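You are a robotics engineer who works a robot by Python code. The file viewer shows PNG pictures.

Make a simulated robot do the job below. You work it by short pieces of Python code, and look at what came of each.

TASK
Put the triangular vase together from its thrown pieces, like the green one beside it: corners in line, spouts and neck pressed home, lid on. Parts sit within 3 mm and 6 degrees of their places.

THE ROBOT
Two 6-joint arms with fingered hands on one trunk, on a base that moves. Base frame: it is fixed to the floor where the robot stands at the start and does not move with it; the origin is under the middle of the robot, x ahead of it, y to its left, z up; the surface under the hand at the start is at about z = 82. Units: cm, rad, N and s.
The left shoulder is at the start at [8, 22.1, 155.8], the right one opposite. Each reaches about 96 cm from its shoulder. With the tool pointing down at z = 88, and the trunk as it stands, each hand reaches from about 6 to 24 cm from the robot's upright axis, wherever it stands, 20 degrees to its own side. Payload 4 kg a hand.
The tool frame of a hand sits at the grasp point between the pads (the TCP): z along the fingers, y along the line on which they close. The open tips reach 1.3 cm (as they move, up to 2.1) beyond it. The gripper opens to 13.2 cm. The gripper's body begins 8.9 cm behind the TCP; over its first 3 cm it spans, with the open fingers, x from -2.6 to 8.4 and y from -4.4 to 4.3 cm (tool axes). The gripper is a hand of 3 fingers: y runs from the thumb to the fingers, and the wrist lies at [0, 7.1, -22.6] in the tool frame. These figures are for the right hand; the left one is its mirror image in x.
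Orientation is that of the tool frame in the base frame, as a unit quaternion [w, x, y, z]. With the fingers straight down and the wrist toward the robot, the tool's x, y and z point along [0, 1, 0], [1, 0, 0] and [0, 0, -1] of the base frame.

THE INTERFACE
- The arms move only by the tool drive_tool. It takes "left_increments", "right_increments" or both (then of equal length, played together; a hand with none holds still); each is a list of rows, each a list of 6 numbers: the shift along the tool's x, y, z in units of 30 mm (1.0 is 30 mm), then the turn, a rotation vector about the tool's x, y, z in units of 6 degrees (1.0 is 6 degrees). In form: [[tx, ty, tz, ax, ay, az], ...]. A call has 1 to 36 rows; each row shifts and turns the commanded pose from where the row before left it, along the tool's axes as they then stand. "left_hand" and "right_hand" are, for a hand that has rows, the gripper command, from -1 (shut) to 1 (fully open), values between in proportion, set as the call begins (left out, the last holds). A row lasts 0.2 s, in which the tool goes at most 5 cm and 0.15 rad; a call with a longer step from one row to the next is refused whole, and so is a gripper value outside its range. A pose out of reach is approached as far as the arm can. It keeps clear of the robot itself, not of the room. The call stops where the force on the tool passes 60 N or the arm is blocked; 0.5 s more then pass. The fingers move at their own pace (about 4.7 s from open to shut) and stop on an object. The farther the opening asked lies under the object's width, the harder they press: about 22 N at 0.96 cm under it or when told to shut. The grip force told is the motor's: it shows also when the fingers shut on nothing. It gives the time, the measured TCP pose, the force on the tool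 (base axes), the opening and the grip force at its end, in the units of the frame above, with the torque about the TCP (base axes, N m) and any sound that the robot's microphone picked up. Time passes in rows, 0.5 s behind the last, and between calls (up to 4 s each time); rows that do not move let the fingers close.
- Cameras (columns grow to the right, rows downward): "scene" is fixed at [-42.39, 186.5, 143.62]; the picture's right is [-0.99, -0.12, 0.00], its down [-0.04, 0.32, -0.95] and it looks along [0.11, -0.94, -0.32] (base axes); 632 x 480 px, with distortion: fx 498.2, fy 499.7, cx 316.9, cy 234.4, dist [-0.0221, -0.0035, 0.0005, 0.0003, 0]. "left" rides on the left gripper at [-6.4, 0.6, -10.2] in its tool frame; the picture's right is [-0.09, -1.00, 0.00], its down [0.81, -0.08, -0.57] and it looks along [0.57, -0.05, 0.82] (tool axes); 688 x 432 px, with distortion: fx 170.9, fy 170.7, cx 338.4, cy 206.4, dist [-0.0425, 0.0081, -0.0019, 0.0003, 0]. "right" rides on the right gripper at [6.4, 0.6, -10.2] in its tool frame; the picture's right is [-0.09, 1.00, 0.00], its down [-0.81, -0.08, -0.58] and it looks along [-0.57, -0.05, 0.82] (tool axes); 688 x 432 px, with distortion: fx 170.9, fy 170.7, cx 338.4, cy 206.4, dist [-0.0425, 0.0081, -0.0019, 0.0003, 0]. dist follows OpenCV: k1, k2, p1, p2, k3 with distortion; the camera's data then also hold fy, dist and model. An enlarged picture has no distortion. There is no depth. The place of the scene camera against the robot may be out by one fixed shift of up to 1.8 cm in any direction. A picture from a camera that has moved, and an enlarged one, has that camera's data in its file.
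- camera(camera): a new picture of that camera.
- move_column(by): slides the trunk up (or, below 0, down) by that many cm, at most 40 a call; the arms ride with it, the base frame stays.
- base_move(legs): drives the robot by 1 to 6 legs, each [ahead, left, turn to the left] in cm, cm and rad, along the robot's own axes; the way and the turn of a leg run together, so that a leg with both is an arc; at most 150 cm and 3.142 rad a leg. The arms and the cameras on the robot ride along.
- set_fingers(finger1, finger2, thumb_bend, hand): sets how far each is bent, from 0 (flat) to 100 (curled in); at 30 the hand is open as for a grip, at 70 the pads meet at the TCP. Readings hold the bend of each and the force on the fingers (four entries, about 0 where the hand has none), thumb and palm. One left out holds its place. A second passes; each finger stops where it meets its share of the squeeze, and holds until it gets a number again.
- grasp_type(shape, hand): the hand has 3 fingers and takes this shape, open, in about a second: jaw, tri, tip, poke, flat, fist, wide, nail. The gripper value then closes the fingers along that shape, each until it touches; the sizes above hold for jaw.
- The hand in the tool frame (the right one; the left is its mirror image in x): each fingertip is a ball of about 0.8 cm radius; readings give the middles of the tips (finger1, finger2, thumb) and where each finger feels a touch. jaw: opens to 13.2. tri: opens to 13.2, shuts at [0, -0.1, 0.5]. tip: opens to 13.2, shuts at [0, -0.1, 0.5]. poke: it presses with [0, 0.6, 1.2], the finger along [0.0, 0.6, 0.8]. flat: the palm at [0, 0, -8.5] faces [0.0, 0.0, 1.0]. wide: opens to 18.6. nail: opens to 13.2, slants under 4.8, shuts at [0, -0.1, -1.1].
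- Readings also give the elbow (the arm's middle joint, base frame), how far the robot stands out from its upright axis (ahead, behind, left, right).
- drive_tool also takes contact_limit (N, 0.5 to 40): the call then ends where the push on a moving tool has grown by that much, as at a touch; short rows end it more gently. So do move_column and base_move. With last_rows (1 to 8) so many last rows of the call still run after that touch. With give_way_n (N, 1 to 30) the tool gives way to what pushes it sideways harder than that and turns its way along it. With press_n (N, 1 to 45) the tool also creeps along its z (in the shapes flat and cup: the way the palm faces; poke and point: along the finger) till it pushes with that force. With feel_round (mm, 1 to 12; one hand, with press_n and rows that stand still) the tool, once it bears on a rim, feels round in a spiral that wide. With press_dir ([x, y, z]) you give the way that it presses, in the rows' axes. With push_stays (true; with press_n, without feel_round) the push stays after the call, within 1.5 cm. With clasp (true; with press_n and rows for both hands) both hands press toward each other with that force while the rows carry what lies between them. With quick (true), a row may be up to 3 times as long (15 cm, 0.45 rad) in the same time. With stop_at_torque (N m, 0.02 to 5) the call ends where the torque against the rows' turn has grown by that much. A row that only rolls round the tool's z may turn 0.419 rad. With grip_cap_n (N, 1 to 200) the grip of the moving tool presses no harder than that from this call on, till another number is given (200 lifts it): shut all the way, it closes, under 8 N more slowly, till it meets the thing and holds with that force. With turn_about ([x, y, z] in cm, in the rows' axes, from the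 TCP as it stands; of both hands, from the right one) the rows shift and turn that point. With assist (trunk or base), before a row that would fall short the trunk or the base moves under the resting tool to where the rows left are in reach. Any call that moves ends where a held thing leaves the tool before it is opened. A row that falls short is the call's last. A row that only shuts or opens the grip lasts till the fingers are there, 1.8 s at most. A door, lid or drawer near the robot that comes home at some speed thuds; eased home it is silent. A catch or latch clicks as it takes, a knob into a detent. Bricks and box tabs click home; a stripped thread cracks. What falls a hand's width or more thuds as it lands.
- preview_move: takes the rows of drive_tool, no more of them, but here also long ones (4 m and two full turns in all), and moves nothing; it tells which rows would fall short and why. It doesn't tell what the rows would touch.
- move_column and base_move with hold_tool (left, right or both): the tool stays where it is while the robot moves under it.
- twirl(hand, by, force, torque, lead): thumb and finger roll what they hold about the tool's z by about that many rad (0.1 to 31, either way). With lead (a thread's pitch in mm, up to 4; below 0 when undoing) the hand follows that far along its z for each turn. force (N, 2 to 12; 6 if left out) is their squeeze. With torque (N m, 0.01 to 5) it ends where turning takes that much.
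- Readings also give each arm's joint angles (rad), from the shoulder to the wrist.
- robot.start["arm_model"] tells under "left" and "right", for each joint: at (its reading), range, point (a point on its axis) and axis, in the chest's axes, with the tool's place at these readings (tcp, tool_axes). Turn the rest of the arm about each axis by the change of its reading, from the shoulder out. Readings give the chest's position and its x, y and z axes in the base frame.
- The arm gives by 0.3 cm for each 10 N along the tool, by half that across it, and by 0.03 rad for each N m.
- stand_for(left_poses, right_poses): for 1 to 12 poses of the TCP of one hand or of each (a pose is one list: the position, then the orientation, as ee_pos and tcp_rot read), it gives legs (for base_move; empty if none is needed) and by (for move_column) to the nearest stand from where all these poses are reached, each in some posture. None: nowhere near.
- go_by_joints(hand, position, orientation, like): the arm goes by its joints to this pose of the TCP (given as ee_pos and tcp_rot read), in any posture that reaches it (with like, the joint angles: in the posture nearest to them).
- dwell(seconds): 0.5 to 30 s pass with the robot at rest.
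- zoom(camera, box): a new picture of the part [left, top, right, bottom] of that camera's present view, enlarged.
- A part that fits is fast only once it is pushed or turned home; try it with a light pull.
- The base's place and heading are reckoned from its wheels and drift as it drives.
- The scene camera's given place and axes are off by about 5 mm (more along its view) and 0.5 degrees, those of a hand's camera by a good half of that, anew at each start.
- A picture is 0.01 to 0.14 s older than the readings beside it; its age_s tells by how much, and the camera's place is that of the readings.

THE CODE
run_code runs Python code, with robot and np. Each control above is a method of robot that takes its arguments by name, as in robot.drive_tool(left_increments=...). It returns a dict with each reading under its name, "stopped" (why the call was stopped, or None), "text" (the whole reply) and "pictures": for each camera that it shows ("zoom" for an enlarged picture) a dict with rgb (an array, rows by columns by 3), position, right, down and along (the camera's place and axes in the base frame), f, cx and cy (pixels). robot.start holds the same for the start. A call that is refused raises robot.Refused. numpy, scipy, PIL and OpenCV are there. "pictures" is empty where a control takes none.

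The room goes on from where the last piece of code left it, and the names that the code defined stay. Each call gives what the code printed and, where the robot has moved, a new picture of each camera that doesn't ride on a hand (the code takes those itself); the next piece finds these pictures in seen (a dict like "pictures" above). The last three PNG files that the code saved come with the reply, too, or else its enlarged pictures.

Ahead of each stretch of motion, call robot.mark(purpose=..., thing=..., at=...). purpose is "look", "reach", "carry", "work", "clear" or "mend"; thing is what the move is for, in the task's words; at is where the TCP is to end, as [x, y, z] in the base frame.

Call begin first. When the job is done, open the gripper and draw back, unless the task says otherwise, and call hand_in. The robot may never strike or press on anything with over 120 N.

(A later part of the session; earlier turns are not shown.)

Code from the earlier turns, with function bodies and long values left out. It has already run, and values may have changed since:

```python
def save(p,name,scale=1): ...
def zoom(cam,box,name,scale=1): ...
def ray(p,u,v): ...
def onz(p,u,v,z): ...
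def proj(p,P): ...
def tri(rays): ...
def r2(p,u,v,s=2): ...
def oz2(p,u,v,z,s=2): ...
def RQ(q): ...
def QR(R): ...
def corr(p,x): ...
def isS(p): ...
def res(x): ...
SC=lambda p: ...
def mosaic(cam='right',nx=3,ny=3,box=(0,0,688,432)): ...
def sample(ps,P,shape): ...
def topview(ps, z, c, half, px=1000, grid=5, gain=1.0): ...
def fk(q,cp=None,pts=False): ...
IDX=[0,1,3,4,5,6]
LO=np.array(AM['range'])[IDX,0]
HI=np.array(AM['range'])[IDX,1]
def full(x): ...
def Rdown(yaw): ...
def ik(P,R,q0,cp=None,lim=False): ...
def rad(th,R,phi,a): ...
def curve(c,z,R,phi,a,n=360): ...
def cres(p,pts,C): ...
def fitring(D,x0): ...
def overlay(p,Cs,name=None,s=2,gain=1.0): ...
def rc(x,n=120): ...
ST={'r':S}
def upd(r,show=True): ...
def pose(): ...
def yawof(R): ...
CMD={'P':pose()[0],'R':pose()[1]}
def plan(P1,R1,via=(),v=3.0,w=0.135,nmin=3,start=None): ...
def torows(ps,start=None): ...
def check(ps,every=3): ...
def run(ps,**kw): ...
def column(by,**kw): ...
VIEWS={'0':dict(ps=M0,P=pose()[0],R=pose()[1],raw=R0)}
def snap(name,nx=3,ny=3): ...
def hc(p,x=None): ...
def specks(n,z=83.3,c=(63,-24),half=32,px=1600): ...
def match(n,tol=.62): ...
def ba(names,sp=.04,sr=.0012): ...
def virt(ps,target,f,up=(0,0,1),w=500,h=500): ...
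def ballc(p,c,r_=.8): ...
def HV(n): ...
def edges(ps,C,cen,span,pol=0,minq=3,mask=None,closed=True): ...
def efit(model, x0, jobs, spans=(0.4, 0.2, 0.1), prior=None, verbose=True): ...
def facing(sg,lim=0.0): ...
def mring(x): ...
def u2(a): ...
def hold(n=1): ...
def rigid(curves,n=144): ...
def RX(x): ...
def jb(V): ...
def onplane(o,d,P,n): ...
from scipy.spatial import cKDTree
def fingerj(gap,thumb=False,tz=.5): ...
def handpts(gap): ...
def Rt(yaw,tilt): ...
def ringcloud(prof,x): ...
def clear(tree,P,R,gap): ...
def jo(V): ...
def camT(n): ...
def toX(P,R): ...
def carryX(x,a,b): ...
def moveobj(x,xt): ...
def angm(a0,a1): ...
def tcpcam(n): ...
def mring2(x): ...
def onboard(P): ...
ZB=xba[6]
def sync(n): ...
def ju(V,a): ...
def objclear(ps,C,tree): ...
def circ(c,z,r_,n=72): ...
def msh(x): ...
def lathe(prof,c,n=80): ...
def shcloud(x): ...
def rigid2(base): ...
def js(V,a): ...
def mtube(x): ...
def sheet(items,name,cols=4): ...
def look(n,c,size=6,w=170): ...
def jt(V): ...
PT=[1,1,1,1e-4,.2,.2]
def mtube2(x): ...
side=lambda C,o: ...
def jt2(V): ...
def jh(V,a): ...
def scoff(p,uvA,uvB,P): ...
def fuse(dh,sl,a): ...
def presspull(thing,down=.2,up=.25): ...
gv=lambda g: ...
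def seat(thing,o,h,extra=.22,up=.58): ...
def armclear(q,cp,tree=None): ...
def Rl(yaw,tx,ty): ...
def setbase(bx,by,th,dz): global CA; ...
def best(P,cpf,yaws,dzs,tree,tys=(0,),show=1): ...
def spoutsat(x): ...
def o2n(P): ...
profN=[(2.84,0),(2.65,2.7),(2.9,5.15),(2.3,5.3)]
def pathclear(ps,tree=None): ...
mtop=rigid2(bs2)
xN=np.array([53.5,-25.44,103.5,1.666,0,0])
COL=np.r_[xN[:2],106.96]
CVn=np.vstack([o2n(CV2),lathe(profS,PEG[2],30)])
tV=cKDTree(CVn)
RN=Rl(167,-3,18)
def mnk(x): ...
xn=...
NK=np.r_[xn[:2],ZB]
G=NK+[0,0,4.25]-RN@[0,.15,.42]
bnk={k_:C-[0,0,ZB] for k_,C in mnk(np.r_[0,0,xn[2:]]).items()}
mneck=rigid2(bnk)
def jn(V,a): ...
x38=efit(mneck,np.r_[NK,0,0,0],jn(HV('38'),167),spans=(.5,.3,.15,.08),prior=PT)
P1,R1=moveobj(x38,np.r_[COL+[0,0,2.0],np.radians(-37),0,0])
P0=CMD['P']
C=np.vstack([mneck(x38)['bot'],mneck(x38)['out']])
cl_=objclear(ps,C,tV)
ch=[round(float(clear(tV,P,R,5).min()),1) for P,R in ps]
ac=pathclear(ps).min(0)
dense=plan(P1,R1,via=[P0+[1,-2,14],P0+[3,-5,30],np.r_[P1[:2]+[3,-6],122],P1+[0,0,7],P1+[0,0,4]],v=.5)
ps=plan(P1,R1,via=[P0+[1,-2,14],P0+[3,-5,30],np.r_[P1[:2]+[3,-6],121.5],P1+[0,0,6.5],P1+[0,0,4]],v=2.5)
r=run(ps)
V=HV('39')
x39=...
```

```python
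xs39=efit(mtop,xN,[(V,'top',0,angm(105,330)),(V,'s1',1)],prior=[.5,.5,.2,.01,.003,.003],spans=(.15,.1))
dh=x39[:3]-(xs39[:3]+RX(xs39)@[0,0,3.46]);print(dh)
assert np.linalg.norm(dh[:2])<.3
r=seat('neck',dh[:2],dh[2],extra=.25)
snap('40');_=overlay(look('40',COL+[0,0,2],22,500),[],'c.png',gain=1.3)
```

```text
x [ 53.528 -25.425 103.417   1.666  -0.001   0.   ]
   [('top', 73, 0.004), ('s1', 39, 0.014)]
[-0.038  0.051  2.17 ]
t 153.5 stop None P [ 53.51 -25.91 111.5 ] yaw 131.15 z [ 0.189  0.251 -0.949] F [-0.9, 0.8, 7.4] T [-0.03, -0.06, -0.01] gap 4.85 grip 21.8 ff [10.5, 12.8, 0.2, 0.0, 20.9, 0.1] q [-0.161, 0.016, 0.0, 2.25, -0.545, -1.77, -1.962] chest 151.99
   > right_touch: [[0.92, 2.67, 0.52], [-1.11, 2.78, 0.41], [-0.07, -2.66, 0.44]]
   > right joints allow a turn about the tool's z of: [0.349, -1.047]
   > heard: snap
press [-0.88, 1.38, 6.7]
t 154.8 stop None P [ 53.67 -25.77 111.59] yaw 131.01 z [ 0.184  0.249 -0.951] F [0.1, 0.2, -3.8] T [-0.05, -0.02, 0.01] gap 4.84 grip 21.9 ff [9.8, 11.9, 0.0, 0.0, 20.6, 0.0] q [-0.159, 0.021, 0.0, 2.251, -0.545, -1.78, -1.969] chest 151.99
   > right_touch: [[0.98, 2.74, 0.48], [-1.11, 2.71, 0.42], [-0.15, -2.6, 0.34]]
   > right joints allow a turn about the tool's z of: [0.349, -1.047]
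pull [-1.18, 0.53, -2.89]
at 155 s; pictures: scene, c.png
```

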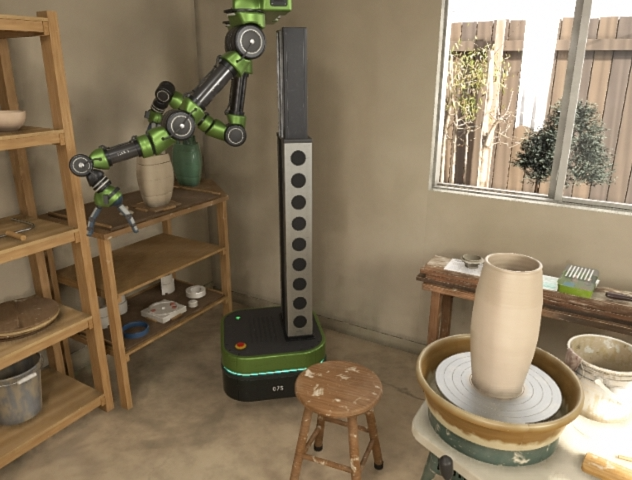

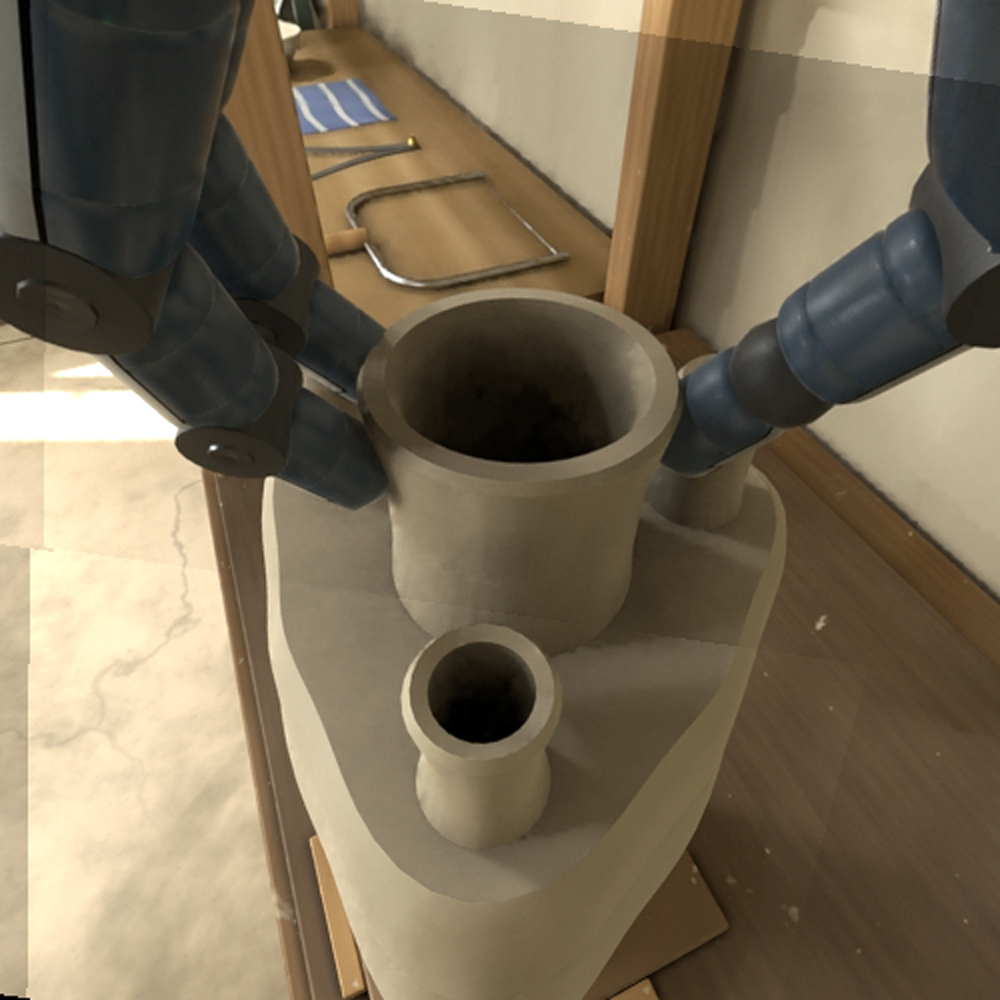

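```python
robot.mark(purpose='clear',thing='neck',at=(CMD['P']+[0,0,4]).tolist())
run([(CMD['P']-[0,0,.2],CMD['R'])]*3,right_hand=gv(7.0));snap('41')
CVf=np.vstack([CVn,lathe(profN,COL)]);tV=cKDTree(CVf);tVs=cKDTree(CVf[::3]);cp=np.array(ST['r']['chest position'])
def mlid0(x): return {'kt':circ(x[:2],x[2],x[3],32),'rim':circ(x[:2],x[4],x[5],72),'km':circ(x[:2],x[6],x[7],32)}
xl=efit(mlid0,[60.1,-9.1,87.18,.68,84.4,2.87,86.7,1.1],[j for n in ('3','7','8','23') for j in ((HV(n),'rim',-1,lambda C,o:facing(-1,-.2)(C,o)&facing(1,-.6)(C,o)),(HV(n),'kt',0),(HV(n),'km',0,facing(1,-.1)))],spans=(.25,.15,.08),prior=[1,1,.3,.2,.3,.2,.3,.2])
LD=o2n(np.r_[xl[:2],ZB])+[-.05,.1,0];print(LD)
out=[]
for yw in (70,85,100,115,130,160,175,190):
  for tx in (-8,0,8):
    for ty in (-20,-10,0,10):
      for dz in (0,-5):
        R=Rl(yw,tx,ty);P=LD+[0,0,3.5];q,e=ik(P,R,[-.4,.5,0,.9,-.6,-1.3,-1.5],cp+[0,0,dz])
        if e<.02 and q[3]>.5 and q[6]>-2.95 and -1.95<q[5]<-.3: c_=armclear(q,cp+[0,0,dz],tVs);out.append((c_.min(),yw,tx,ty,dz,q[IDX].round(2),c_))
out.sort(key=lambda a:-a[0])
for a in out[:25]: print(*a)
save(VIEWS['41']['raw'],'a.png',1.5)
sheet([(look(n,np.r_[xl[:2],85],8),list(mlid0(xl).values())) for n in ('3','7','8','23')],'b.png')
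```

```text
t 156.0 stop None P [ 53.58 -25.95 111.52] yaw 131.01 z [ 0.184  0.249 -0.951] F [0.6, 0.3, 0.1] T [0.02, 0.0, -0.02] gap 6.94 grip 0.0 ff [0.1, 0.0, 0.0, 0.0, 0.1, 0.1] q [-0.157, 0.017, 0.0, 2.25, -0.541, -1.775, -1.965] chest 152.0
   > right joints allow a turn about the tool's z of: [0.349, -1.047]
x [60.024 -9.098 87.264  0.707 84.46   2.944 86.851  1.106]
   [('rim', 28, 0.009), ('kt', 29, 0.008), ('km', 17, 0.005), ('rim', 35, 0.005), ('kt', 30, 0.004), ('km', 17, 0.008), ('rim', 38, 0.063), ('kt', 26, 0.039), ('km', 15, 0.057), ('rim', 72, 0.011), ('kt', 30, 0.011), ('km', 14, 0.013)]
[60.031 -9.524 83.328]
5.4 190 -8 -20 0 [-0.47  0.62  0.62 -0.68 -1.02 -2.35] [ 8.   7.2 13.5 10.   9.1  5.4]
5.4 190 -8 -20 -5 [-0.47  0.53  0.92 -0.61 -1.19 -2.49] [ 6.8  6.3 11.3 10.   9.1  5.4]
4.8 175 -8 -20 -5 [-0.46  0.63  0.75 -0.66 -1.28 -2.24] [ 6.4  6.5 10.6 11.4  9.3  4.8]
4.4 85 0 0 -5 [-0.41  0.73  0.59 -0.49 -1.82 -0.79] [ 4.4  4.6  9.9 11.5  4.7  4.7]
4.3 70 0 10 -5 [-0.44  0.69  0.66 -0.46 -1.9  -0.45] [ 5.4  5.6 10.2 11.7  4.3  6.9]
4.3 160 -8 -20 -5 [-0.44  0.75  0.53 -0.66 -1.35 -1.98] [ 5.8  6.2 10.8 12.5  9.4  4.3]
4.2 100 8 10 -5 [-0.5   0.6   0.77 -0.75 -1.77 -0.88] [ 7.6  7.7 11.4 11.9  4.7  4.2]
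4.1 190 -8 -10 0 [-0.41  0.49  0.86 -0.49 -0.99 -2.46] [ 6.9  4.4 12.9  6.6  7.1  4.1]
4.1 190 0 -20 0 [-0.5   0.49  0.81 -0.77 -0.99 -2.31] [ 9.1  7.7 14.2  9.   8.   4.1]
4.1 190 0 -20 -5 [-0.5   0.43  1.06 -0.7  -1.13 -2.46] [ 7.9  7.1 13.   9.   8.   4.1]
3.9 175 0 -20 0 [-0.5   0.63  0.56 -0.84 -1.1  -2.02] [ 8.9  8.4 14.1 10.9  8.6  3.9]
3.9 175 0 -20 -5 [-0.5   0.54  0.89 -0.77 -1.26 -2.2 ] [ 7.6  7.3 11.7 10.9  8.6  3.9]
3.9 190 -8 -10 -5 [-0.41  0.45  1.09 -0.45 -1.14 -2.55] [ 5.2  3.9 11.6  6.6  7.1  4.1]
3.8 160 0 -20 -5 [-0.49  0.66  0.67 -0.78 -1.36 -1.96] [ 7.3  7.6 11.1 12.4  8.9  3.8]
3.7 85 0 10 -5 [-0.45  0.59  0.82 -0.58 -1.84 -0.71] [ 6.1  6.  10.5 10.6  3.7  4.8]
3.5 160 8 -20 -5 [-0.54  0.6   0.75 -0.91 -1.36 -1.91] [ 8.6  8.7 12.  12.5  8.6  3.5]
3.1 100 0 0 -5 [-0.42  0.65  0.74 -0.59 -1.76 -1.03] [ 4.9  4.9  9.8 10.8  4.7  3.1]
3.1 175 -8 -10 0 [-0.42  0.56  0.75 -0.57 -1.08 -2.18] [ 6.5  4.8 12.6  7.8  7.4  3.1]
3.1 175 -8 -10 -5 [-0.42  0.5   1.   -0.53 -1.24 -2.29] [ 5.1  4.2 10.8  7.8  7.4  3.1]
3.0 175 8 -20 0 [-0.54  0.54  0.7  -0.96 -1.09 -1.97] [10.2  9.2 14.6 10.6  7.9  3. ]
3.0 175 8 -20 -5 [-0.54  0.46  0.98 -0.89 -1.22 -2.15] [ 9.   8.6 13.2 10.6  7.9  3. ]
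2.9 115 8 0 -5 [-0.49  0.63  0.73 -0.78 -1.68 -1.19] [ 7.2  7.3 11.  11.9  5.7  2.9]
2.9 130 8 -10 -5 [-0.49  0.7   0.6  -0.82 -1.56 -1.44] [ 7.4  7.8 11.4 12.9  7.3  2.9]
2.9 190 8 -20 0 [-0.53  0.4   0.93 -0.9  -0.93 -2.23] [10.   8.2 15.5  8.3  7.   2.9]
2.9 190 8 -20 -5 [-0.53  0.35  1.15 -0.81 -1.05 -2.39] [ 9.3  8.  14.6  8.3  7.   2.9]
at 156 s; pictures: scene, a.png, b.png
```

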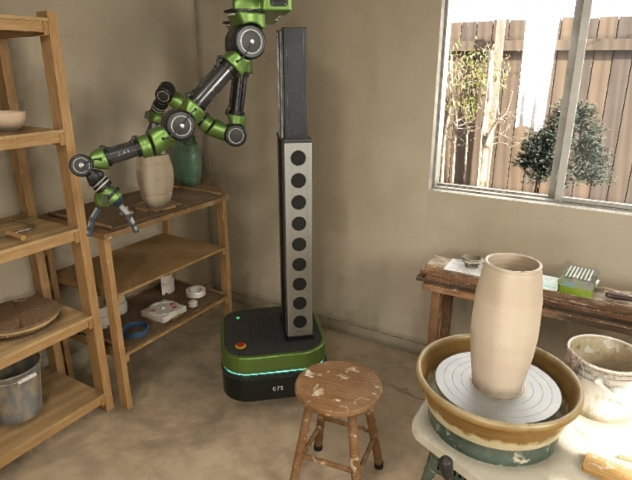

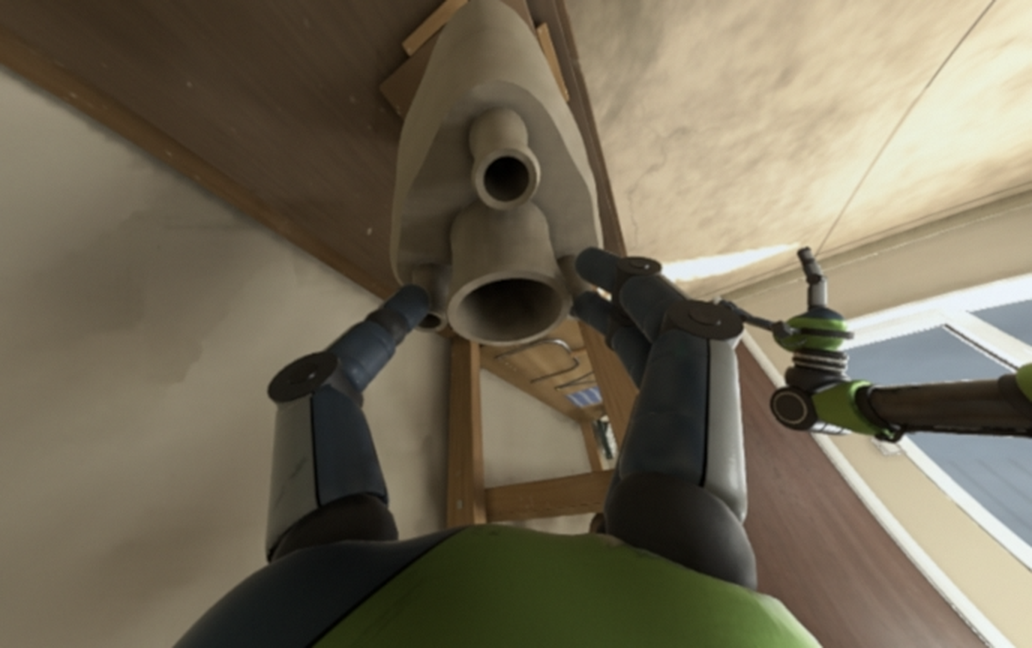

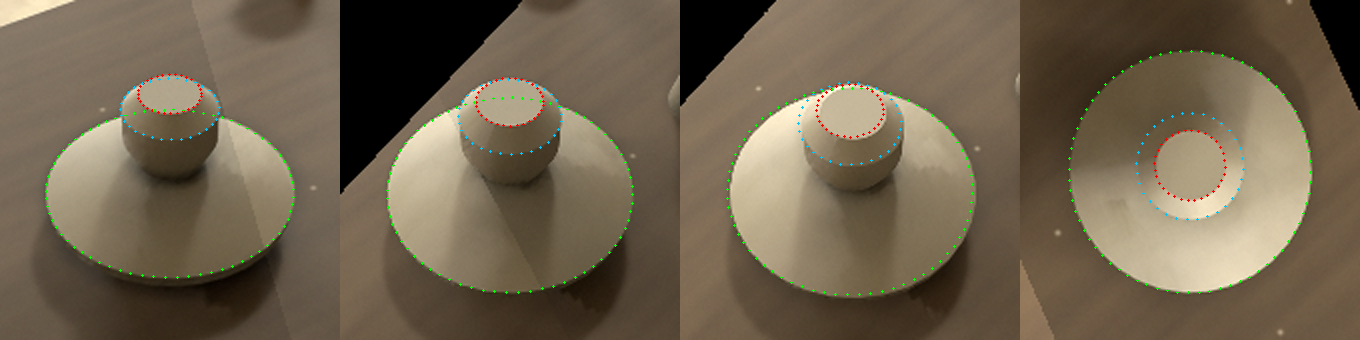

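```python
sync('41');RL=Rl(186,-5,-13);G=LD+[0,0,3.1]-RL@[0,.27,.42];A=G+[0.3,.6,4.6];P0=CMD['P']
via=[P0+[0,0,6],P0+[1,3,8],np.r_[A[:2]+[2,3],116],np.r_[A[:2]+[1.5,2.5],102]]
ps=plan(A,RL,via=via,v=3.2)
cl_=[round(float(clear(tV,P,R,max(4.2,7-.5*i)).min()),1) for i,(P,R) in enumerate(ps)];ac=pathclear(ps+[(G,RL)]);print(cl_,ac.min(0));check(ps+[(G,RL)],4)
print(robot.preview_move(right_increments=torows(ps+plan(G,RL,start=ps[-1])))['text'])
print([round(float(clear(tV,P,R,max(4.2,7-.8*(i+2))).min()),1) for i,(P,R) in enumerate(ps)])
```

```text
sync [ 0.021 -0.199  0.017]
[0.3, 0.5, 2.2, 3.5, 4.3, 4.7, 5.9, 7.3, 8.0, 8.4, 8.4, 7.9, 7.2, 6.6, 6.3, 6.2] [ 7.6  5.7 13.1  7.8  7.7  4. ]
0 [ 53.6 -25.9 111.9] 132 [-0.17  0.04  2.24 -0.55 -1.78 -1.98] 0.0 OK
4 [ 56.7 -18.7 115.9] 145 [-0.3   0.29  2.05 -0.59 -1.86 -2.2 ] 0.0 OK
8 [ 60.6  -9.8 108.3] 162 [-0.41  0.44  1.58 -0.57 -1.61 -2.27] 0.0 OK
12 [61.1 -8.  96. ] 179 [-0.44  0.48  1.15 -0.56 -1.26 -2.38] 0.0 OK
16 [60.3 -9.4 86.8] -175 [-0.44  0.52  0.81 -0.61 -1.   -2.33] 0.0 OK
every row is in reach
right fingertips at the last pose, as now bent (base frame): [[56.2, -10.8, 87.2], [55.9, -8.4, 86.6], [64.7, -8.8, 86.3]]
[-0.4, -0.0, 2.0, 3.3, 4.2, 4.6, 5.9, 7.3, 8.0, 8.4, 8.4, 7.9, 7.2, 6.6, 6.3, 6.2]
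at 156 s; pictures: scene
```

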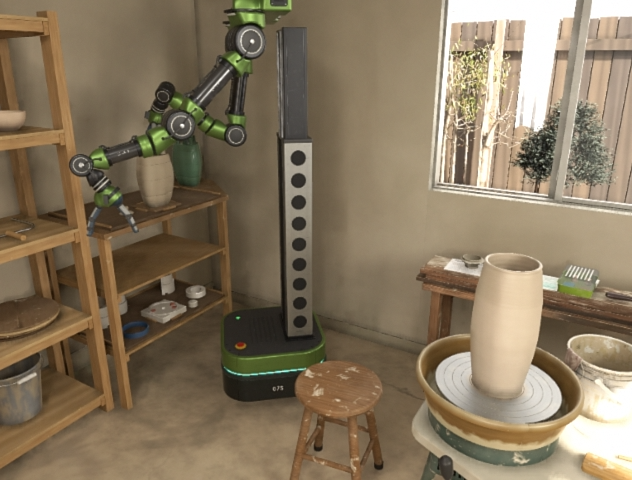

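```python
P0=CMD['P'].copy()
via=[P0+[0,0,6],P0+[1,3,8],np.r_[A[:2]+[2,3],116],np.r_[A[:2]+[1.5,2.5],102]]
ps=plan(A,RL,via=via,v=3.2)
for i,(P,R) in enumerate(ps): print(i,P.round(1),round(yawof(R)),clear(tV,P,R,7).min().round(2))
```

```text
0 [ 53.6 -25.9 111.9] 132 0.34
1 [ 53.7 -25.7 113.5] 134 0.74
2 [ 54.2 -24.3 115.6] 137 2.38
3 [ 55.4 -21.5 116.3] 141 3.68
4 [ 56.7 -18.7 115.9] 145 4.53
5 [ 57.9 -16.  114.7] 150 4.96
6 [ 58.9 -13.6 113. ] 154 6.08
7 [ 59.9 -11.5 110.9] 158 7.33
8 [ 60.6  -9.8 108.3] 162 7.93
9 [ 61.1  -8.7 105.4] 166 8.21
10 [ 61.3  -8.  102.3] 171 8.04
11 [61.3 -7.8 99.2] 175 7.62
12 [61.1 -8.  96. ] 179 6.93
13 [60.9 -8.4 93.5] -178 6.3
14 [60.7 -8.7 91.9] -176 5.96
15 [60.6 -8.8 91.4] -175 5.85
at 156 s; pictures: none, as the robot has not moved
```

```python
robot.mark(purpose='reach',thing='lid',at=A.tolist())
r=run(ps);print(r['text'])
snap('42')
V=HV('42')
p=look('42',LD+[0,0,2],9,w=300)
M=mlid0(xl);overlay(p,list(M.values()),'a.png')
save(VIEWS['42']['raw'],'b.png',1)
```

```text
t 159.8 stop None P [60.65 -8.52 91.5 ] yaw -175.27 z [-0.066 -0.232 -0.97 ] F [-0.2, 0.1, 1.1] T [0.01, 0.03, 0.0] gap 7.05 grip 0.2 ff [0.1, 0.1, 0.1, 0.0, 0.0, 0.0] q [-0.45, 0.473, 0.0, 1.033, -0.564, -1.155, -2.435] chest 151.95
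   > right joints allow a turn about the tool's z of: [0.873, -0.349]
time: 159.8
left_ee_pos: [43.76, 32.57, 90.29]
left_tcp_rot: [-0.001, 0.598, 0.802, -0.001]
left_ft_force: [-0.2, 0.5, -0.1]
left_torque: [-0.01, 0.0, 0.0]
left_finger_gap: 13.16
left_gripper_force: 0.1
left_shape: jaw
left_bend: [30.0, 30.0, 30.0]
left_finger forces: [0.0, 0.0, 0.0, 0.0, 0.0, 0.0]
left_fingertips: [[-1.26, 7.39, 0.48], [1.17, 7.34, 0.61], [0.02, -7.53, 0.4]]
left_joint angles: [0.309, 0.658, 0.0, 0.686, -0.216, -2.009, -0.333]
left_elbow: [23.29, 16.04, 124.31]
right_ee_pos: [60.65, -8.52, 91.5]
right_tcp_rot: [0.109, 0.734, -0.669, 0.054]
right_ft_force: [-0.2, 0.1, 1.1]
right_torque: [0.01, 0.03, 0.0]
right_finger_gap: 7.05
right_gripper_force: 0.2
right_shape: wide
right_bend: [49.0, 49.0, 49.0]
right_finger forces: [0.1, 0.1, 0.1, 0.0, 0.0, 0.0]
right_fingertips: [[1.12, 4.35, 0.55], [-1.16, 4.29, 0.49], [0.0, -4.44, 0.43]]
right_joint angles: [-0.45, 0.473, 0.0, 1.033, -0.564, -1.155, -2.435]
right_elbow: [29.92, -27.0, 120.34]
right joints allow a turn about the tool's z of: [0.873, -0.349]
trunk travel left (down, up): [-77.2, 6.8]
robot x, y, heading: [0.73, -21.96, 0.29]
stands out: [70.3, 29.0, 44.9, 31.5]
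chest position: [1.1, -21.62, 151.95]
chest axes: [[0.9581, 0.2863, -0.0032], [-0.2863, 0.9582, -0.0011], [0.0027, 0.0019, 1.0]]
at 160 s; pictures: scene, a.png, b.png
```

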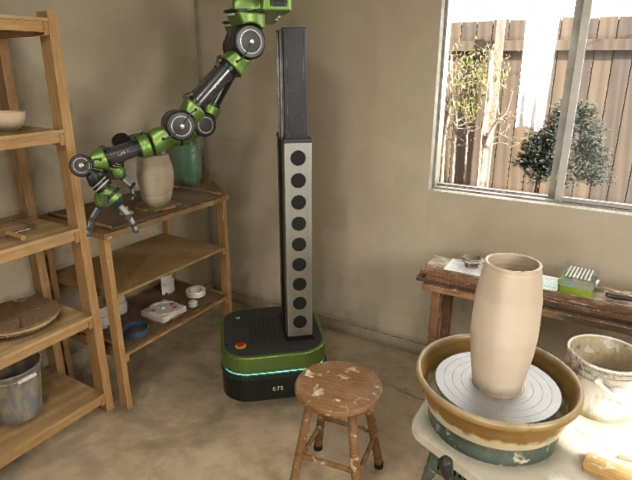

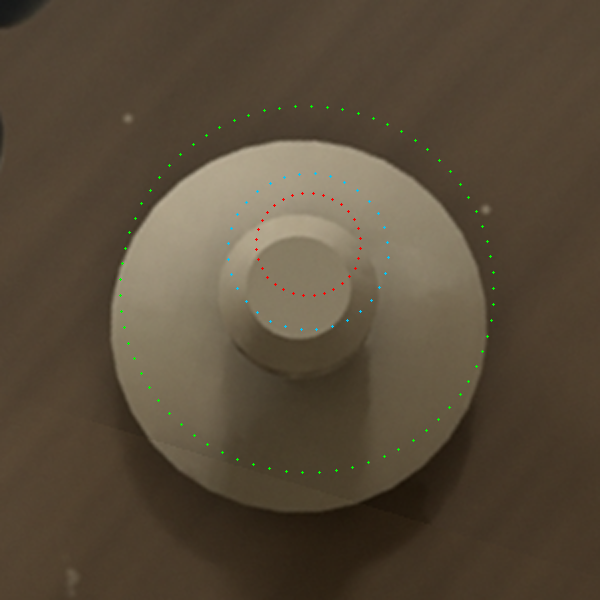

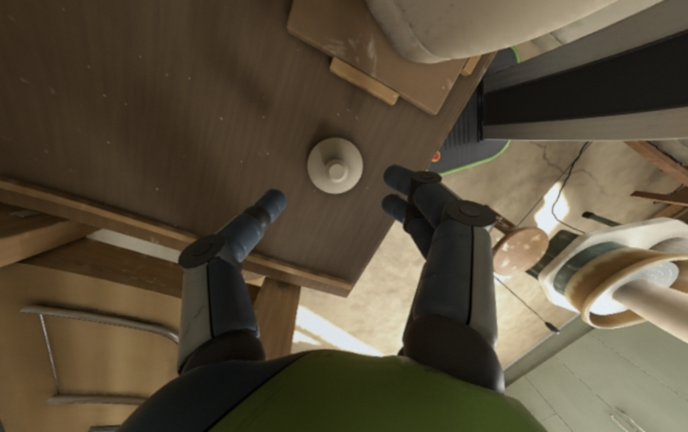

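```python
V=HV('42')
x0=xl.copy();x0[:2]=LD[:2]+[0,-.15]
xl2=efit(mlid0,x0,[(V,'rim',-1),(V,'kt',0)],spans=(.3,.2,.1),prior=[10,10,.02,.02,.01,10,.01,.01])
p=look('42',LD+[0,0,2],9,w=300)
M=mlid0(xl2);overlay(p,list(M.values()),'a.png')
print(tcpcam('42')[0],VIEWS['42']['P'],CMD['P'],V[0]['position'])
```

```text
x [60.063 -9.701 87.261  0.701 84.461  2.952 86.851  1.106]
   [('rim', 72, 0.004), ('kt', 29, 0.002)]
[60.527 -8.604 91.5  ] [60.65 -8.52 91.5 ] [60.625 -8.804 91.413] [ 60.934 -12.596 102.918]
at 160 s; pictures: a.png
```

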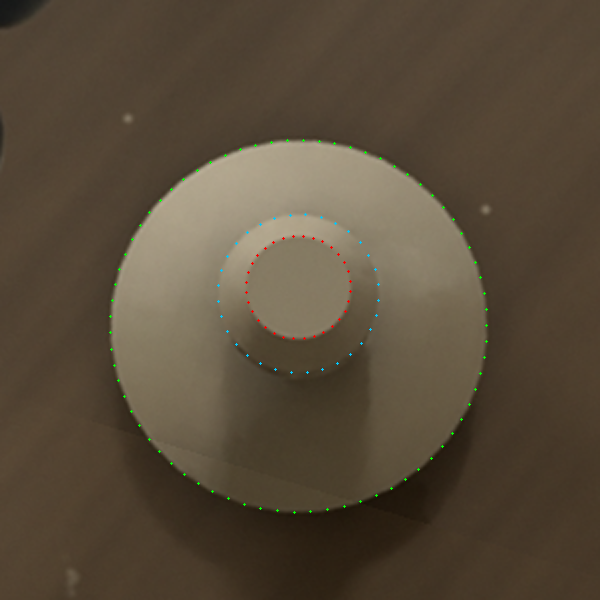

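```python
q0=np.array(ST['r']['right_joint angles']);cp=np.array(ST['r']['chest position'])
print(LO,HI)
for tx,ty in [(0,0),(-5,0),(0,-5),(-3,-7),(-5,-13),(0,-10)]:
    for yaw in (150,165,180,195):
        o=[]
        for z in (115,118):
            q,e=ik(np.array([53.6,-25.4,z]),Rl(yaw,tx,ty),q0,cp+[0,0,6.5]);ok=(q[IDX]>LO).all() and (q[IDX]<HI).all() and e<.1
            o.append((q[IDX].round(2).tolist(),'OK' if ok else '--'))
        print(tx,ty,yaw,o)
print(Rl(186,-5,-13))
```

```text
[-1.867 -1.152  0.035 -2.862 -2.007 -3.002] [1.867 2.164 2.566 2.862 2.007 3.002]
0 0 150 [([-0.23, 0.1, 2.07, -0.6, -1.73, -2.33], 'OK'), ([-0.23, 0.14, 2.11, -0.61, -1.81, -2.38], 'OK')]
0 0 165 [([-0.2, 0.06, 2.11, -0.45, -1.62, -2.54], 'OK'), ([-0.2, 0.11, 2.16, -0.46, -1.7, -2.58], 'OK')]
0 0 180 [([-0.16, 0.04, 2.14, -0.28, -1.53, -2.77], 'OK'), ([-0.16, 0.08, 2.19, -0.28, -1.62, -2.8], 'OK')]
0 0 195 [([-0.11, 0.02, 2.16, -0.09, -1.49, -3.03], '--'), ([-0.11, 0.07, 2.2, -0.09, -1.58, -3.04], '--')]
-5 0 150 [([-0.19, 0.13, 2.04, -0.51, -1.78, -2.35], 'OK'), ([-0.19, 0.17, 2.09, -0.52, -1.86, -2.4], 'OK')]
-5 0 165 [([-0.16, 0.11, 2.07, -0.39, -1.69, -2.57], 'OK'), ([-0.16, 0.15, 2.12, -0.39, -1.77, -2.6], 'OK')]
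-5 0 180 [([-0.14, 0.09, 2.1, -0.24, -1.62, -2.79], 'OK'), ([-0.13, 0.13, 2.14, -0.24, -1.7, -2.82], 'OK')]
-5 0 195 [([-0.1, 0.08, 2.11, -0.07, -1.58, -3.03], '--'), ([-0.1, 0.12, 2.15, -0.07, -1.67, -3.04], '--')]
0 -5 150 [([-0.26, 0.14, 2.01, -0.65, -1.78, -2.37], 'OK'), ([-0.26, 0.18, 2.06, -0.67, -1.85, -2.42], 'OK')]
0 -5 165 [([-0.24, 0.1, 2.07, -0.53, -1.66, -2.57], 'OK'), ([-0.24, 0.14, 2.11, -0.53, -1.74, -2.61], 'OK')]
0 -5 180 [([-0.21, 0.06, 2.11, -0.37, -1.56, -2.79], 'OK'), ([-0.21, 0.1, 2.16, -0.37, -1.65, -2.82], 'OK')]
0 -5 195 [([-0.16, 0.03, 2.15, -0.19, -1.5, -3.03], '--'), ([-0.16, 0.07, 2.19, -0.19, -1.59, -3.05], '--')]
-3 -7 150 [([-0.24, 0.17, 1.98, -0.63, -1.83, -2.39], 'OK'), ([-0.24, 0.21, 2.02, -0.64, -1.9, -2.45], 'OK')]
-3 -7 165 [([-0.23, 0.13, 2.03, -0.52, -1.72, -2.59], 'OK'), ([-0.23, 0.17, 2.07, -0.53, -1.79, -2.64], 'OK')]
-3 -7 180 [([-0.21, 0.1, 2.07, -0.38, -1.62, -2.81], 'OK'), ([-0.21, 0.14, 2.12, -0.38, -1.7, -2.84], 'OK')]
-3 -7 195 [([-0.18, 0.07, 2.11, -0.22, -1.56, -3.04], '--'), ([-0.18, 0.11, 2.16, -0.22, -1.64, -3.06], '--')]
-5 -13 150 [([-0.25, 0.23, 1.89, -0.67, -1.89, -2.44], 'OK'), ([-0.25, 0.27, 1.94, -0.69, -1.96, -2.5], 'OK')]
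-5 -13 165 [([-0.26, 0.19, 1.95, -0.59, -1.78, -2.63], 'OK'), ([-0.26, 0.22, 2.0, -0.6, -1.85, -2.68], 'OK')]
-5 -13 180 [([-0.25, 0.14, 2.01, -0.47, -1.68, -2.83], 'OK'), ([-0.25, 0.18, 2.06, -0.48, -1.76, -2.87], 'OK')]
-5 -13 195 [([-0.24, 0.1, 2.07, -0.33, -1.6, -3.05], '--'), ([-0.24, 0.14, 2.11, -0.33, -1.68, -3.08], '--')]
0 -10 150 [([-0.28, 0.18, 1.95, -0.71, -1.82, -2.41], 'OK'), ([-0.28, 0.22, 2.0, -0.72, -1.89, -2.46], 'OK')]
0 -10 165 [([-0.27, 0.13, 2.02, -0.6, -1.7, -2.6], 'OK'), ([-0.27, 0.17, 2.07, -0.61, -1.77, -2.65], 'OK')]
0 -10 180 [([-0.25, 0.08, 2.08, -0.46, -1.59, -2.81], 'OK'), ([-0.25, 0.12, 2.13, -0.46, -1.67, -2.85], 'OK')]
0 -10 195 [([-0.22, 0.04, 2.13, -0.29, -1.5, -3.04], '--'), ([-0.22, 0.08, 2.18, -0.29, -1.59, -3.06], '--')]
[[ 0.102 -0.993 -0.063]
 [-0.969 -0.085 -0.232]
 [ 0.225  0.085 -0.971]]
at 160 s; pictures: none, as the robot has not moved
```

```python
LD=np.r_[xl2[:2],ZB]
sync('42')
G=LD+[0,0,3.1]-RL@np.array([0,.27,.42])
ps=plan(G,RL,via=[G+[0,0,2.5]],v=1.2)
print(len(ps),pathclear(ps)[-1])
robot.mark(purpose='reach',thing='lid',at=G.tolist())
r=run(ps,right_hand=gv(3.8),contact_limit=6)
snap('43');V=HV('43')
xl3=efit(mlid0,xl2,[(V,'rim',-1),(V,'kt',0)],spans=(.3,.2,.1),prior=[10,10,.02,.02,.01,10,.01,.01])
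p=look('43',LD+[0,0,2],10,w=300)
M=mlid0(xl3);overlay(p,list(M.values()),'a.png')
Pc,Rc=tcpcam('43');print(Pc,VIEWS['43']['P'],CMD['P']);print(VIEWS['43']['tips'],VIEWS['43']['tips']@Rc.T+Pc)
print('knob in tool',(np.r_[xl3[:2],ZB+3.1]-Pc)@Rc)
```

```text
sync [-0.074  0.216  0.087]
8 [ 7.5  5.5 13.1  7.6  7.5  3.9]
t 162.4 stop None P [60.46 -9.48 86.9 ] yaw -175.25 z [-0.065 -0.228 -0.972] F [0.2, -0.9, 0.0] T [0.02, -0.03, 0.0] gap 3.75 grip 0.0 ff [0.1, 0.0, 0.1, 0.1, 0.0, 0.1] q [-0.44, 0.487, 0.0, 0.871, -0.602, -1.026, -2.353] chest 151.95
   > right joints allow a turn about the tool's z of: [0.698, -0.349]
x [60.179 -9.587 87.251  0.702 84.463  2.947 86.851  1.106]
   [('rim', 56, 0.005), ('kt', 29, 0.003)]
[60.461 -9.515 86.886] [60.46 -9.48 86.9 ] [60.357 -9.58  86.813]
[[ 1.17  2.67  0.53]
 [-1.21  2.66  0.51]
 [-0.05 -2.81  0.48]] [[ 57.892 -10.992  86.859]
 [ 57.666  -8.677  86.352]
 [ 63.214  -9.344  86.166]]
knob in tool [-0.059  0.246  0.48 ]
at 162 s; pictures: scene, a.png
```

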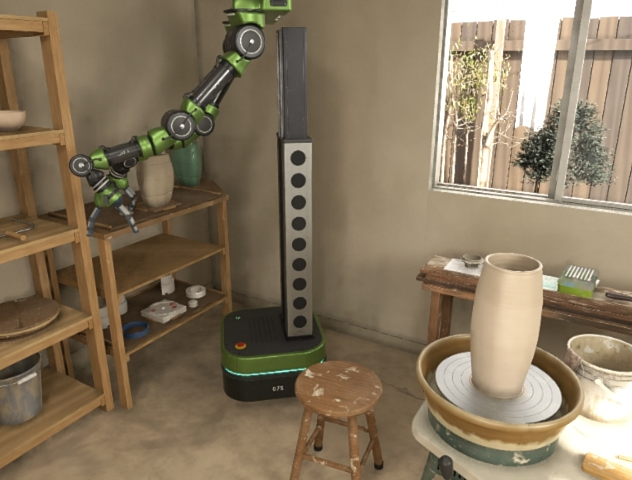

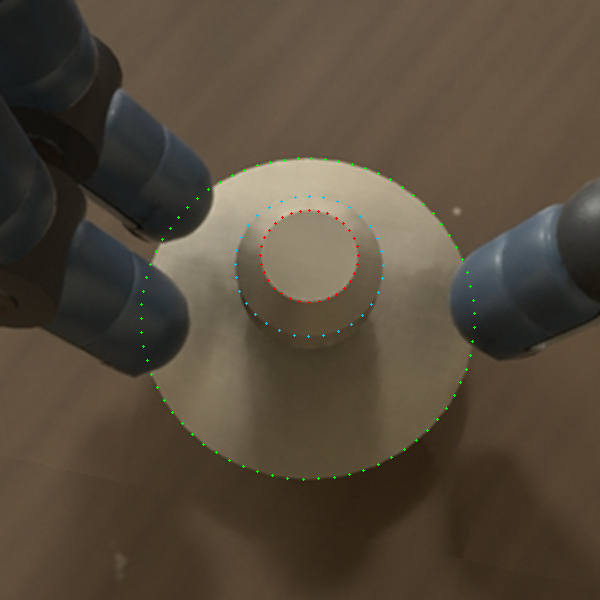

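```python
robot.mark(purpose='reach',thing='lid',at=CMD['P'].tolist())
r=run(hold(2),right_hand=-1)
snap('44');V=HV('44')
base={'kt':circ([0,0],87.256-ZB,.702,32),'rim':circ([0,0],84.462-ZB,2.95,72),'km':circ([0,0],86.85-ZB,1.106,32)}
mlid=rigid2(base)
xL=efit(mlid,np.r_[xl3[:2],ZB,0,0,0],[(V,'rim',-1),(V,'kt',0)],spans=(.3,.2,.1),prior=[10,10,10,.001,10,10])
p=look('44',LD+[0,0,2],10,w=300)
overlay(p,list(mlid(xL).values()),'a.png');print(r['right_fingertips'],r.get('right_touch'))
```

```text
t 164.1 stop None P [60.46 -9.48 86.86] yaw -175.25 z [-0.065 -0.228 -0.972] F [-1.1, 0.8, 0.5] T [-0.01, -0.01, 0.01] gap 1.4 grip 15.6 ff [7.1, 7.3, 0.0, 0.0, 14.4, 0.1] q [-0.44, 0.487, 0.0, 0.871, -0.602, -1.025, -2.351] chest 151.95
   > right_touch: [[0.73, 0.83, 0.38], [-0.78, 0.98, 0.55], [-0.06, -0.93, 0.44]]
   > right joints allow a turn about the tool's z of: [0.698, -0.349]
x [60.282 -9.627 83.375  0.    -0.023 -0.   ]
   [('rim', 49, 0.003), ('kt', 29, 0.002)]
[[1.29, 1.37, 0.49], [-1.18, 1.37, 0.53], [-0.06, -1.46, 0.32]] [[0.73, 0.83, 0.38], [-0.78, 0.98, 0.55], [-0.06, -0.93, 0.44]]
at 164 s; pictures: scene, a.png
```

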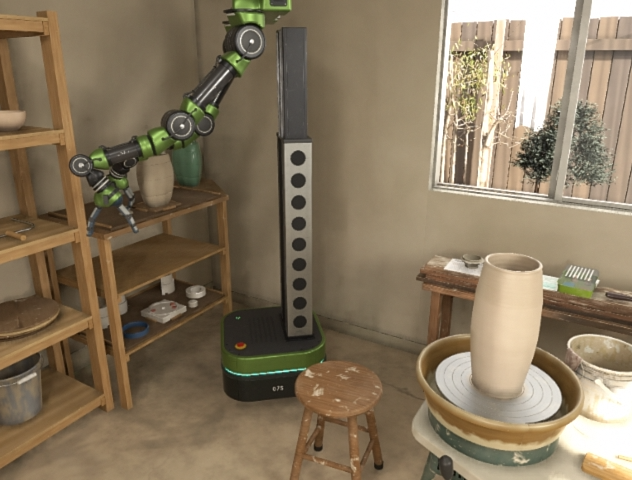

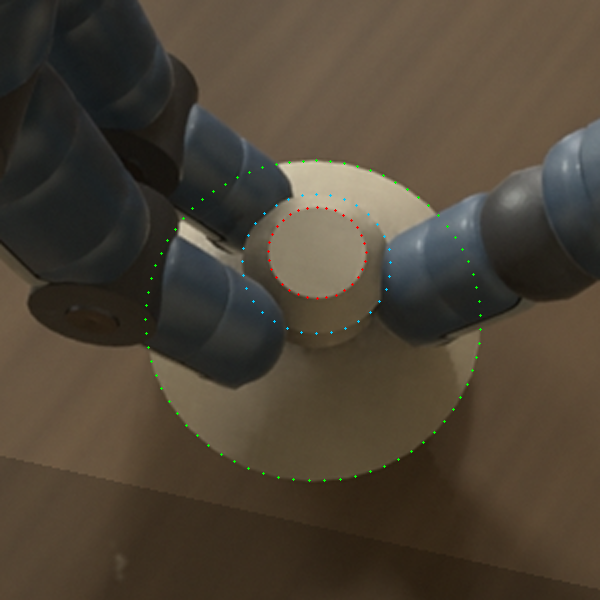

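```python
robot.mark(purpose='carry',thing='lid',at=(CMD['P']+[0,0,6.4]).tolist())
r=column(6.4)
snap('45');V=HV('45')
x0=carryX(xL,'44','45');print(x0)
xL2=efit(mlid,x0,[(V,'rim',-1),(V,'kt',0)],spans=(.3,.2,.1),prior=[10,10,10,.001,10,10])
p=look('45',xL2[:3]+[0,0,2],10,w=300)
overlay(p,list(mlid(xL2).values()),'a.png');print(r['right_fingertips'],r.get('right_touch'))
z=zoom('scene',[123,130,200,212],'b.png',1)
```

```text
t 165.5 stop None P [60.4  -9.53 93.09] yaw -175.25 z [-0.065 -0.228 -0.972] F [0.7, 0.3, -1.3] T [0.0, -0.03, 0.01] gap 1.35 grip 22.2 ff [9.7, 10.7, 0.1, 0.0, 20.1, 0.0] q [-0.44, 0.487, 0.0, 0.869, -0.602, -1.025, -2.351] chest 158.16
   > right_touch: [[0.84, 1.04, 0.37], [-0.77, 0.97, 0.47], [0.05, -0.91, 0.35]]
[60.203 -9.646 89.777  0.001 -0.023 -0.001]
x [60.222 -9.615 89.786  0.001 -0.012 -0.023]
   [('rim', 32, 0.003), ('kt', 31, 0.002)]
[[1.29, 1.37, 0.49], [-1.18, 1.37, 0.53], [-0.06, -1.46, 0.32]] [[0.84, 1.04, 0.37], [-0.77, 0.97, 0.47], [0.05, -0.91, 0.35]]
at 166 s; pictures: scene, a.png, b.png
```

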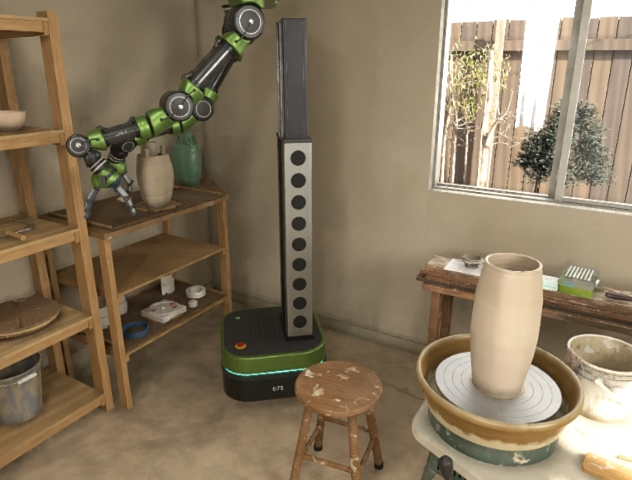

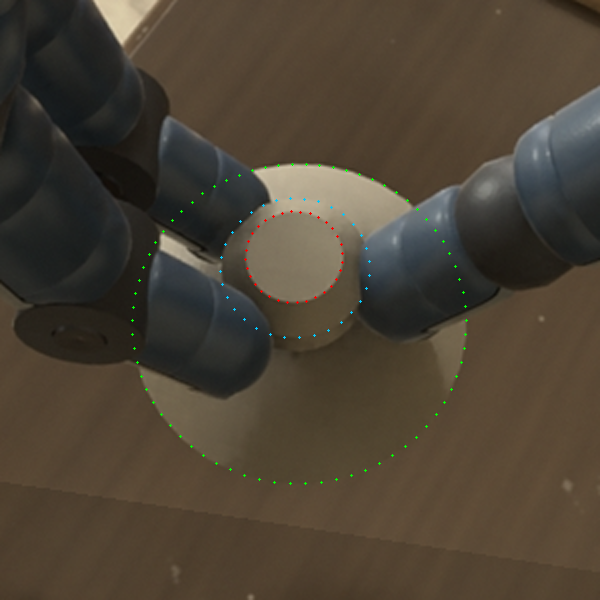

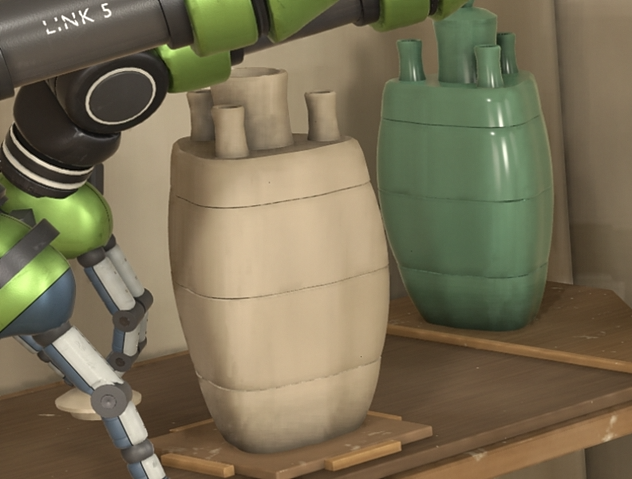

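```python
sync('45')
xt=np.r_[53.52+.45,-25.43+2.4,114.6,np.radians(-12),0,0]
P1,R1=moveobj(xL2,xt);P0=CMD['P'].copy()
via=[P0+[.6,2,10],np.r_[P0[:2]+[0,1],118],np.r_[P1[:2]+[3,8],P1[2]+3]]
ps=plan(P1,R1,via=via,v=3.2)
check(ps,2);print(pathclear(ps).min(0))
pts=np.vstack([mlid(xL2)['rim'],circ(xL2[:2],xL2[2],2.2,24)])
print(objclear(ps,pts,tV).round(1))
```

```text
sync [0.02  0.046 0.192]
0 [60.4 -9.4 93.7] -175 [-0.44  0.5   0.86 -0.6  -1.03 -2.35] 0.0 OK
2 [60.5 -8.9 97.7] -177 [-0.45  0.48  1.01 -0.57 -1.15 -2.41] 0.0 OK
4 [ 60.5  -8.8 103.7] -179 [-0.45  0.47  1.2  -0.54 -1.33 -2.48] 0.0 OK
6 [ 60.   -9.6 109.7] 179 [-0.44  0.47  1.38 -0.53 -1.5  -2.55] 0.0 OK
8 [ 58.9 -11.8 115.1] 177 [-0.42  0.45  1.57 -0.53 -1.66 -2.62] 0.0 OK
10 [ 57.  -16.2 118.6] 175 [-0.38  0.39  1.78 -0.54 -1.78 -2.7 ] 0.0 OK
12 [ 54.9 -21.2 118.6] 174 [-0.31  0.29  1.94 -0.53 -1.82 -2.75] 0.0 OK
14 [ 54.2 -23.  118. ] 173 [-0.29  0.25  1.98 -0.52 -1.81 -2.76] 0.0 OK
[10.3  8.5 16.7  9.9  8.9  5. ]
[6.7 6.7 6.8 6.9 7.1 7.3 7.3 7.3 6.6 5.9 5.3 3.8 2.9 2.5 2.3]
at 166 s; pictures: none, as the robot has not moved
```

```python
robot.mark(purpose='carry',thing='lid',at=P1.tolist())
r=run(ps)
snap('46');V=HV('46')
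x0=carryX(xL2,'45','46');print(x0)
xL3=efit(mlid,x0,[(V,'rim',0),(V,'kt',0)],spans=(.15,.1),prior=[10,10,10,.001,10,10])
p=look('46',np.r_[53.5,-25,112],15,w=400)
nk=mneck(np.zeros(6));print({k:(C[:,2].mean().round(2),np.linalg.norm(C[0,:2]).round(2)) for k,C in nk.items()})
overlay(p,list(mlid(xL3).values())+[circ([53.52,-25.43],112.3,2.38,48),circ([53.52,-25.43],112.2,2.9,48)],'a.png');print(r['right_fingertips'],r.get('right_touch'))
z=zoom('scene',[130,122,182,168],'b.png',1)
```

```text
t 169.0 stop None P [ 54.29 -23.17 117.92] yaw 172.98 z [-0.129 -0.195 -0.972] F [0.3, -0.4, -1.0] T [-0.02, -0.02, 0.0] gap 1.37 grip 21.9 ff [10.6, 10.7, 0.0, 0.1, 21.1, 0.1] q [-0.283, 0.237, 0.0, 1.993, -0.52, -1.812, -2.766] chest 158.29
   > right_touch: [[0.79, 0.92, 0.42], [-0.79, 1.03, 0.43], [-0.02, -0.91, 0.42]]
   > right joints allow a turn about the tool's z of: [0.524, -0.175]
[ 54.106 -23.167 114.432  -0.207  -0.002  -0.001]
x [ 54.102 -23.195 114.449  -0.207  -0.01    0.003]
   [('rim', 41, 0.007), ('kt', 30, 0.002)]
{'in': (np.float64(5.36), np.float64(2.38)), 'out': (np.float64(5.21), np.float64(2.9)), 'bot': (np.float64(0.0), np.float64(2.87))}
[[1.29, 1.37, 0.49], [-1.18, 1.37, 0.53], [-0.06, -1.46, 0.32]] [[0.79, 0.92, 0.42], [-0.79, 1.03, 0.43], [-0.02, -0.91, 0.42]]
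at 169 s; pictures: scene, a.png, b.png
```

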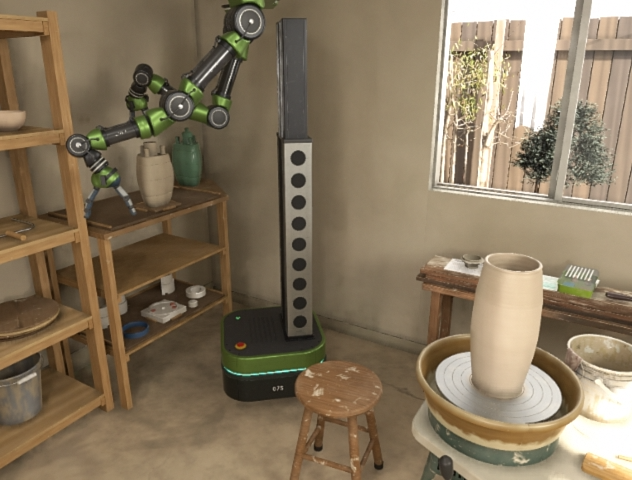

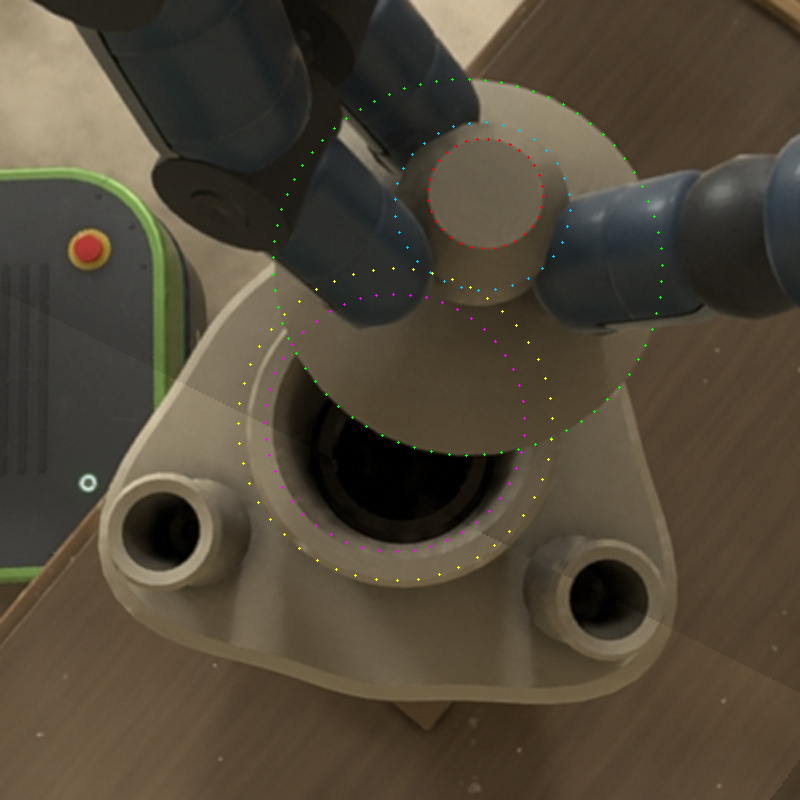

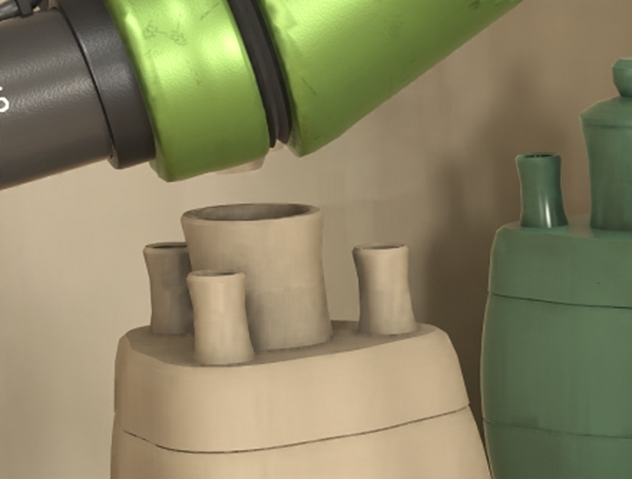

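```python
def mn2(x): return {'out':circ(x[:2],x[2],2.9,96)}
xo=efit(mn2,[53.65,-25.55,112.17],[(V,'out',-1,angm(150,340))],spans=(.15,.1),prior=[10,10,.01])
M=mtop(xN);print({k:C.mean(0).round(2) for k,C in M.items()})
ks=[k for k in ('s0','s1','s2') if M[k].mean(0)[1]<-24]
x0=xN.copy();x0[:2]=xo[:2]
xT=efit(mtop,x0,[(V,k,1) for k in ks]+[(V,'top',0,angm(120,370))],spans=(.2,.1),prior=[10,10,10,10,.002,.002])
p=look('46',np.r_[53.5,-26,111],15,w=400)
M=mtop(xT)
overlay(p,[mn2(xo)['out'],M['top']]+[M[k] for k in ks],'a.png')
```

```text
x [ 53.693 -25.504 112.171]
   [('out', 48, 0.003)]
{'botout': array([ 53.5 , -25.44, 103.5 ]), 'top': array([ 53.5 , -25.44, 106.96]), 'cin': array([ 53.5 , -25.44, 107.78]), 'cout': array([ 53.5 , -25.44, 107.78]), 'cbase': array([ 53.5 , -25.44, 106.96]), 'p0': array([ 53.  , -20.25, 107.68]), 'p1': array([ 49.25, -28.47, 107.68]), 'p2': array([ 58.25, -27.61, 107.68]), 's0': array([ 53.  , -20.24, 110.46]), 'b0': array([ 53.  , -20.24, 106.96]), 's1': array([ 49.25, -28.47, 110.46]), 'b1': array([ 49.25, -28.47, 106.96]), 's2': array([ 58.25, -27.61, 110.46]), 'b2': array([ 58.25, -27.61, 106.96])}
x [ 53.687 -25.489 103.452   1.668   0.001   0.001]
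   [('s1', 45, 0.008), ('s2', 46, 0.01), ('top', 55, 0.02)]
at 169 s; pictures: a.png
```

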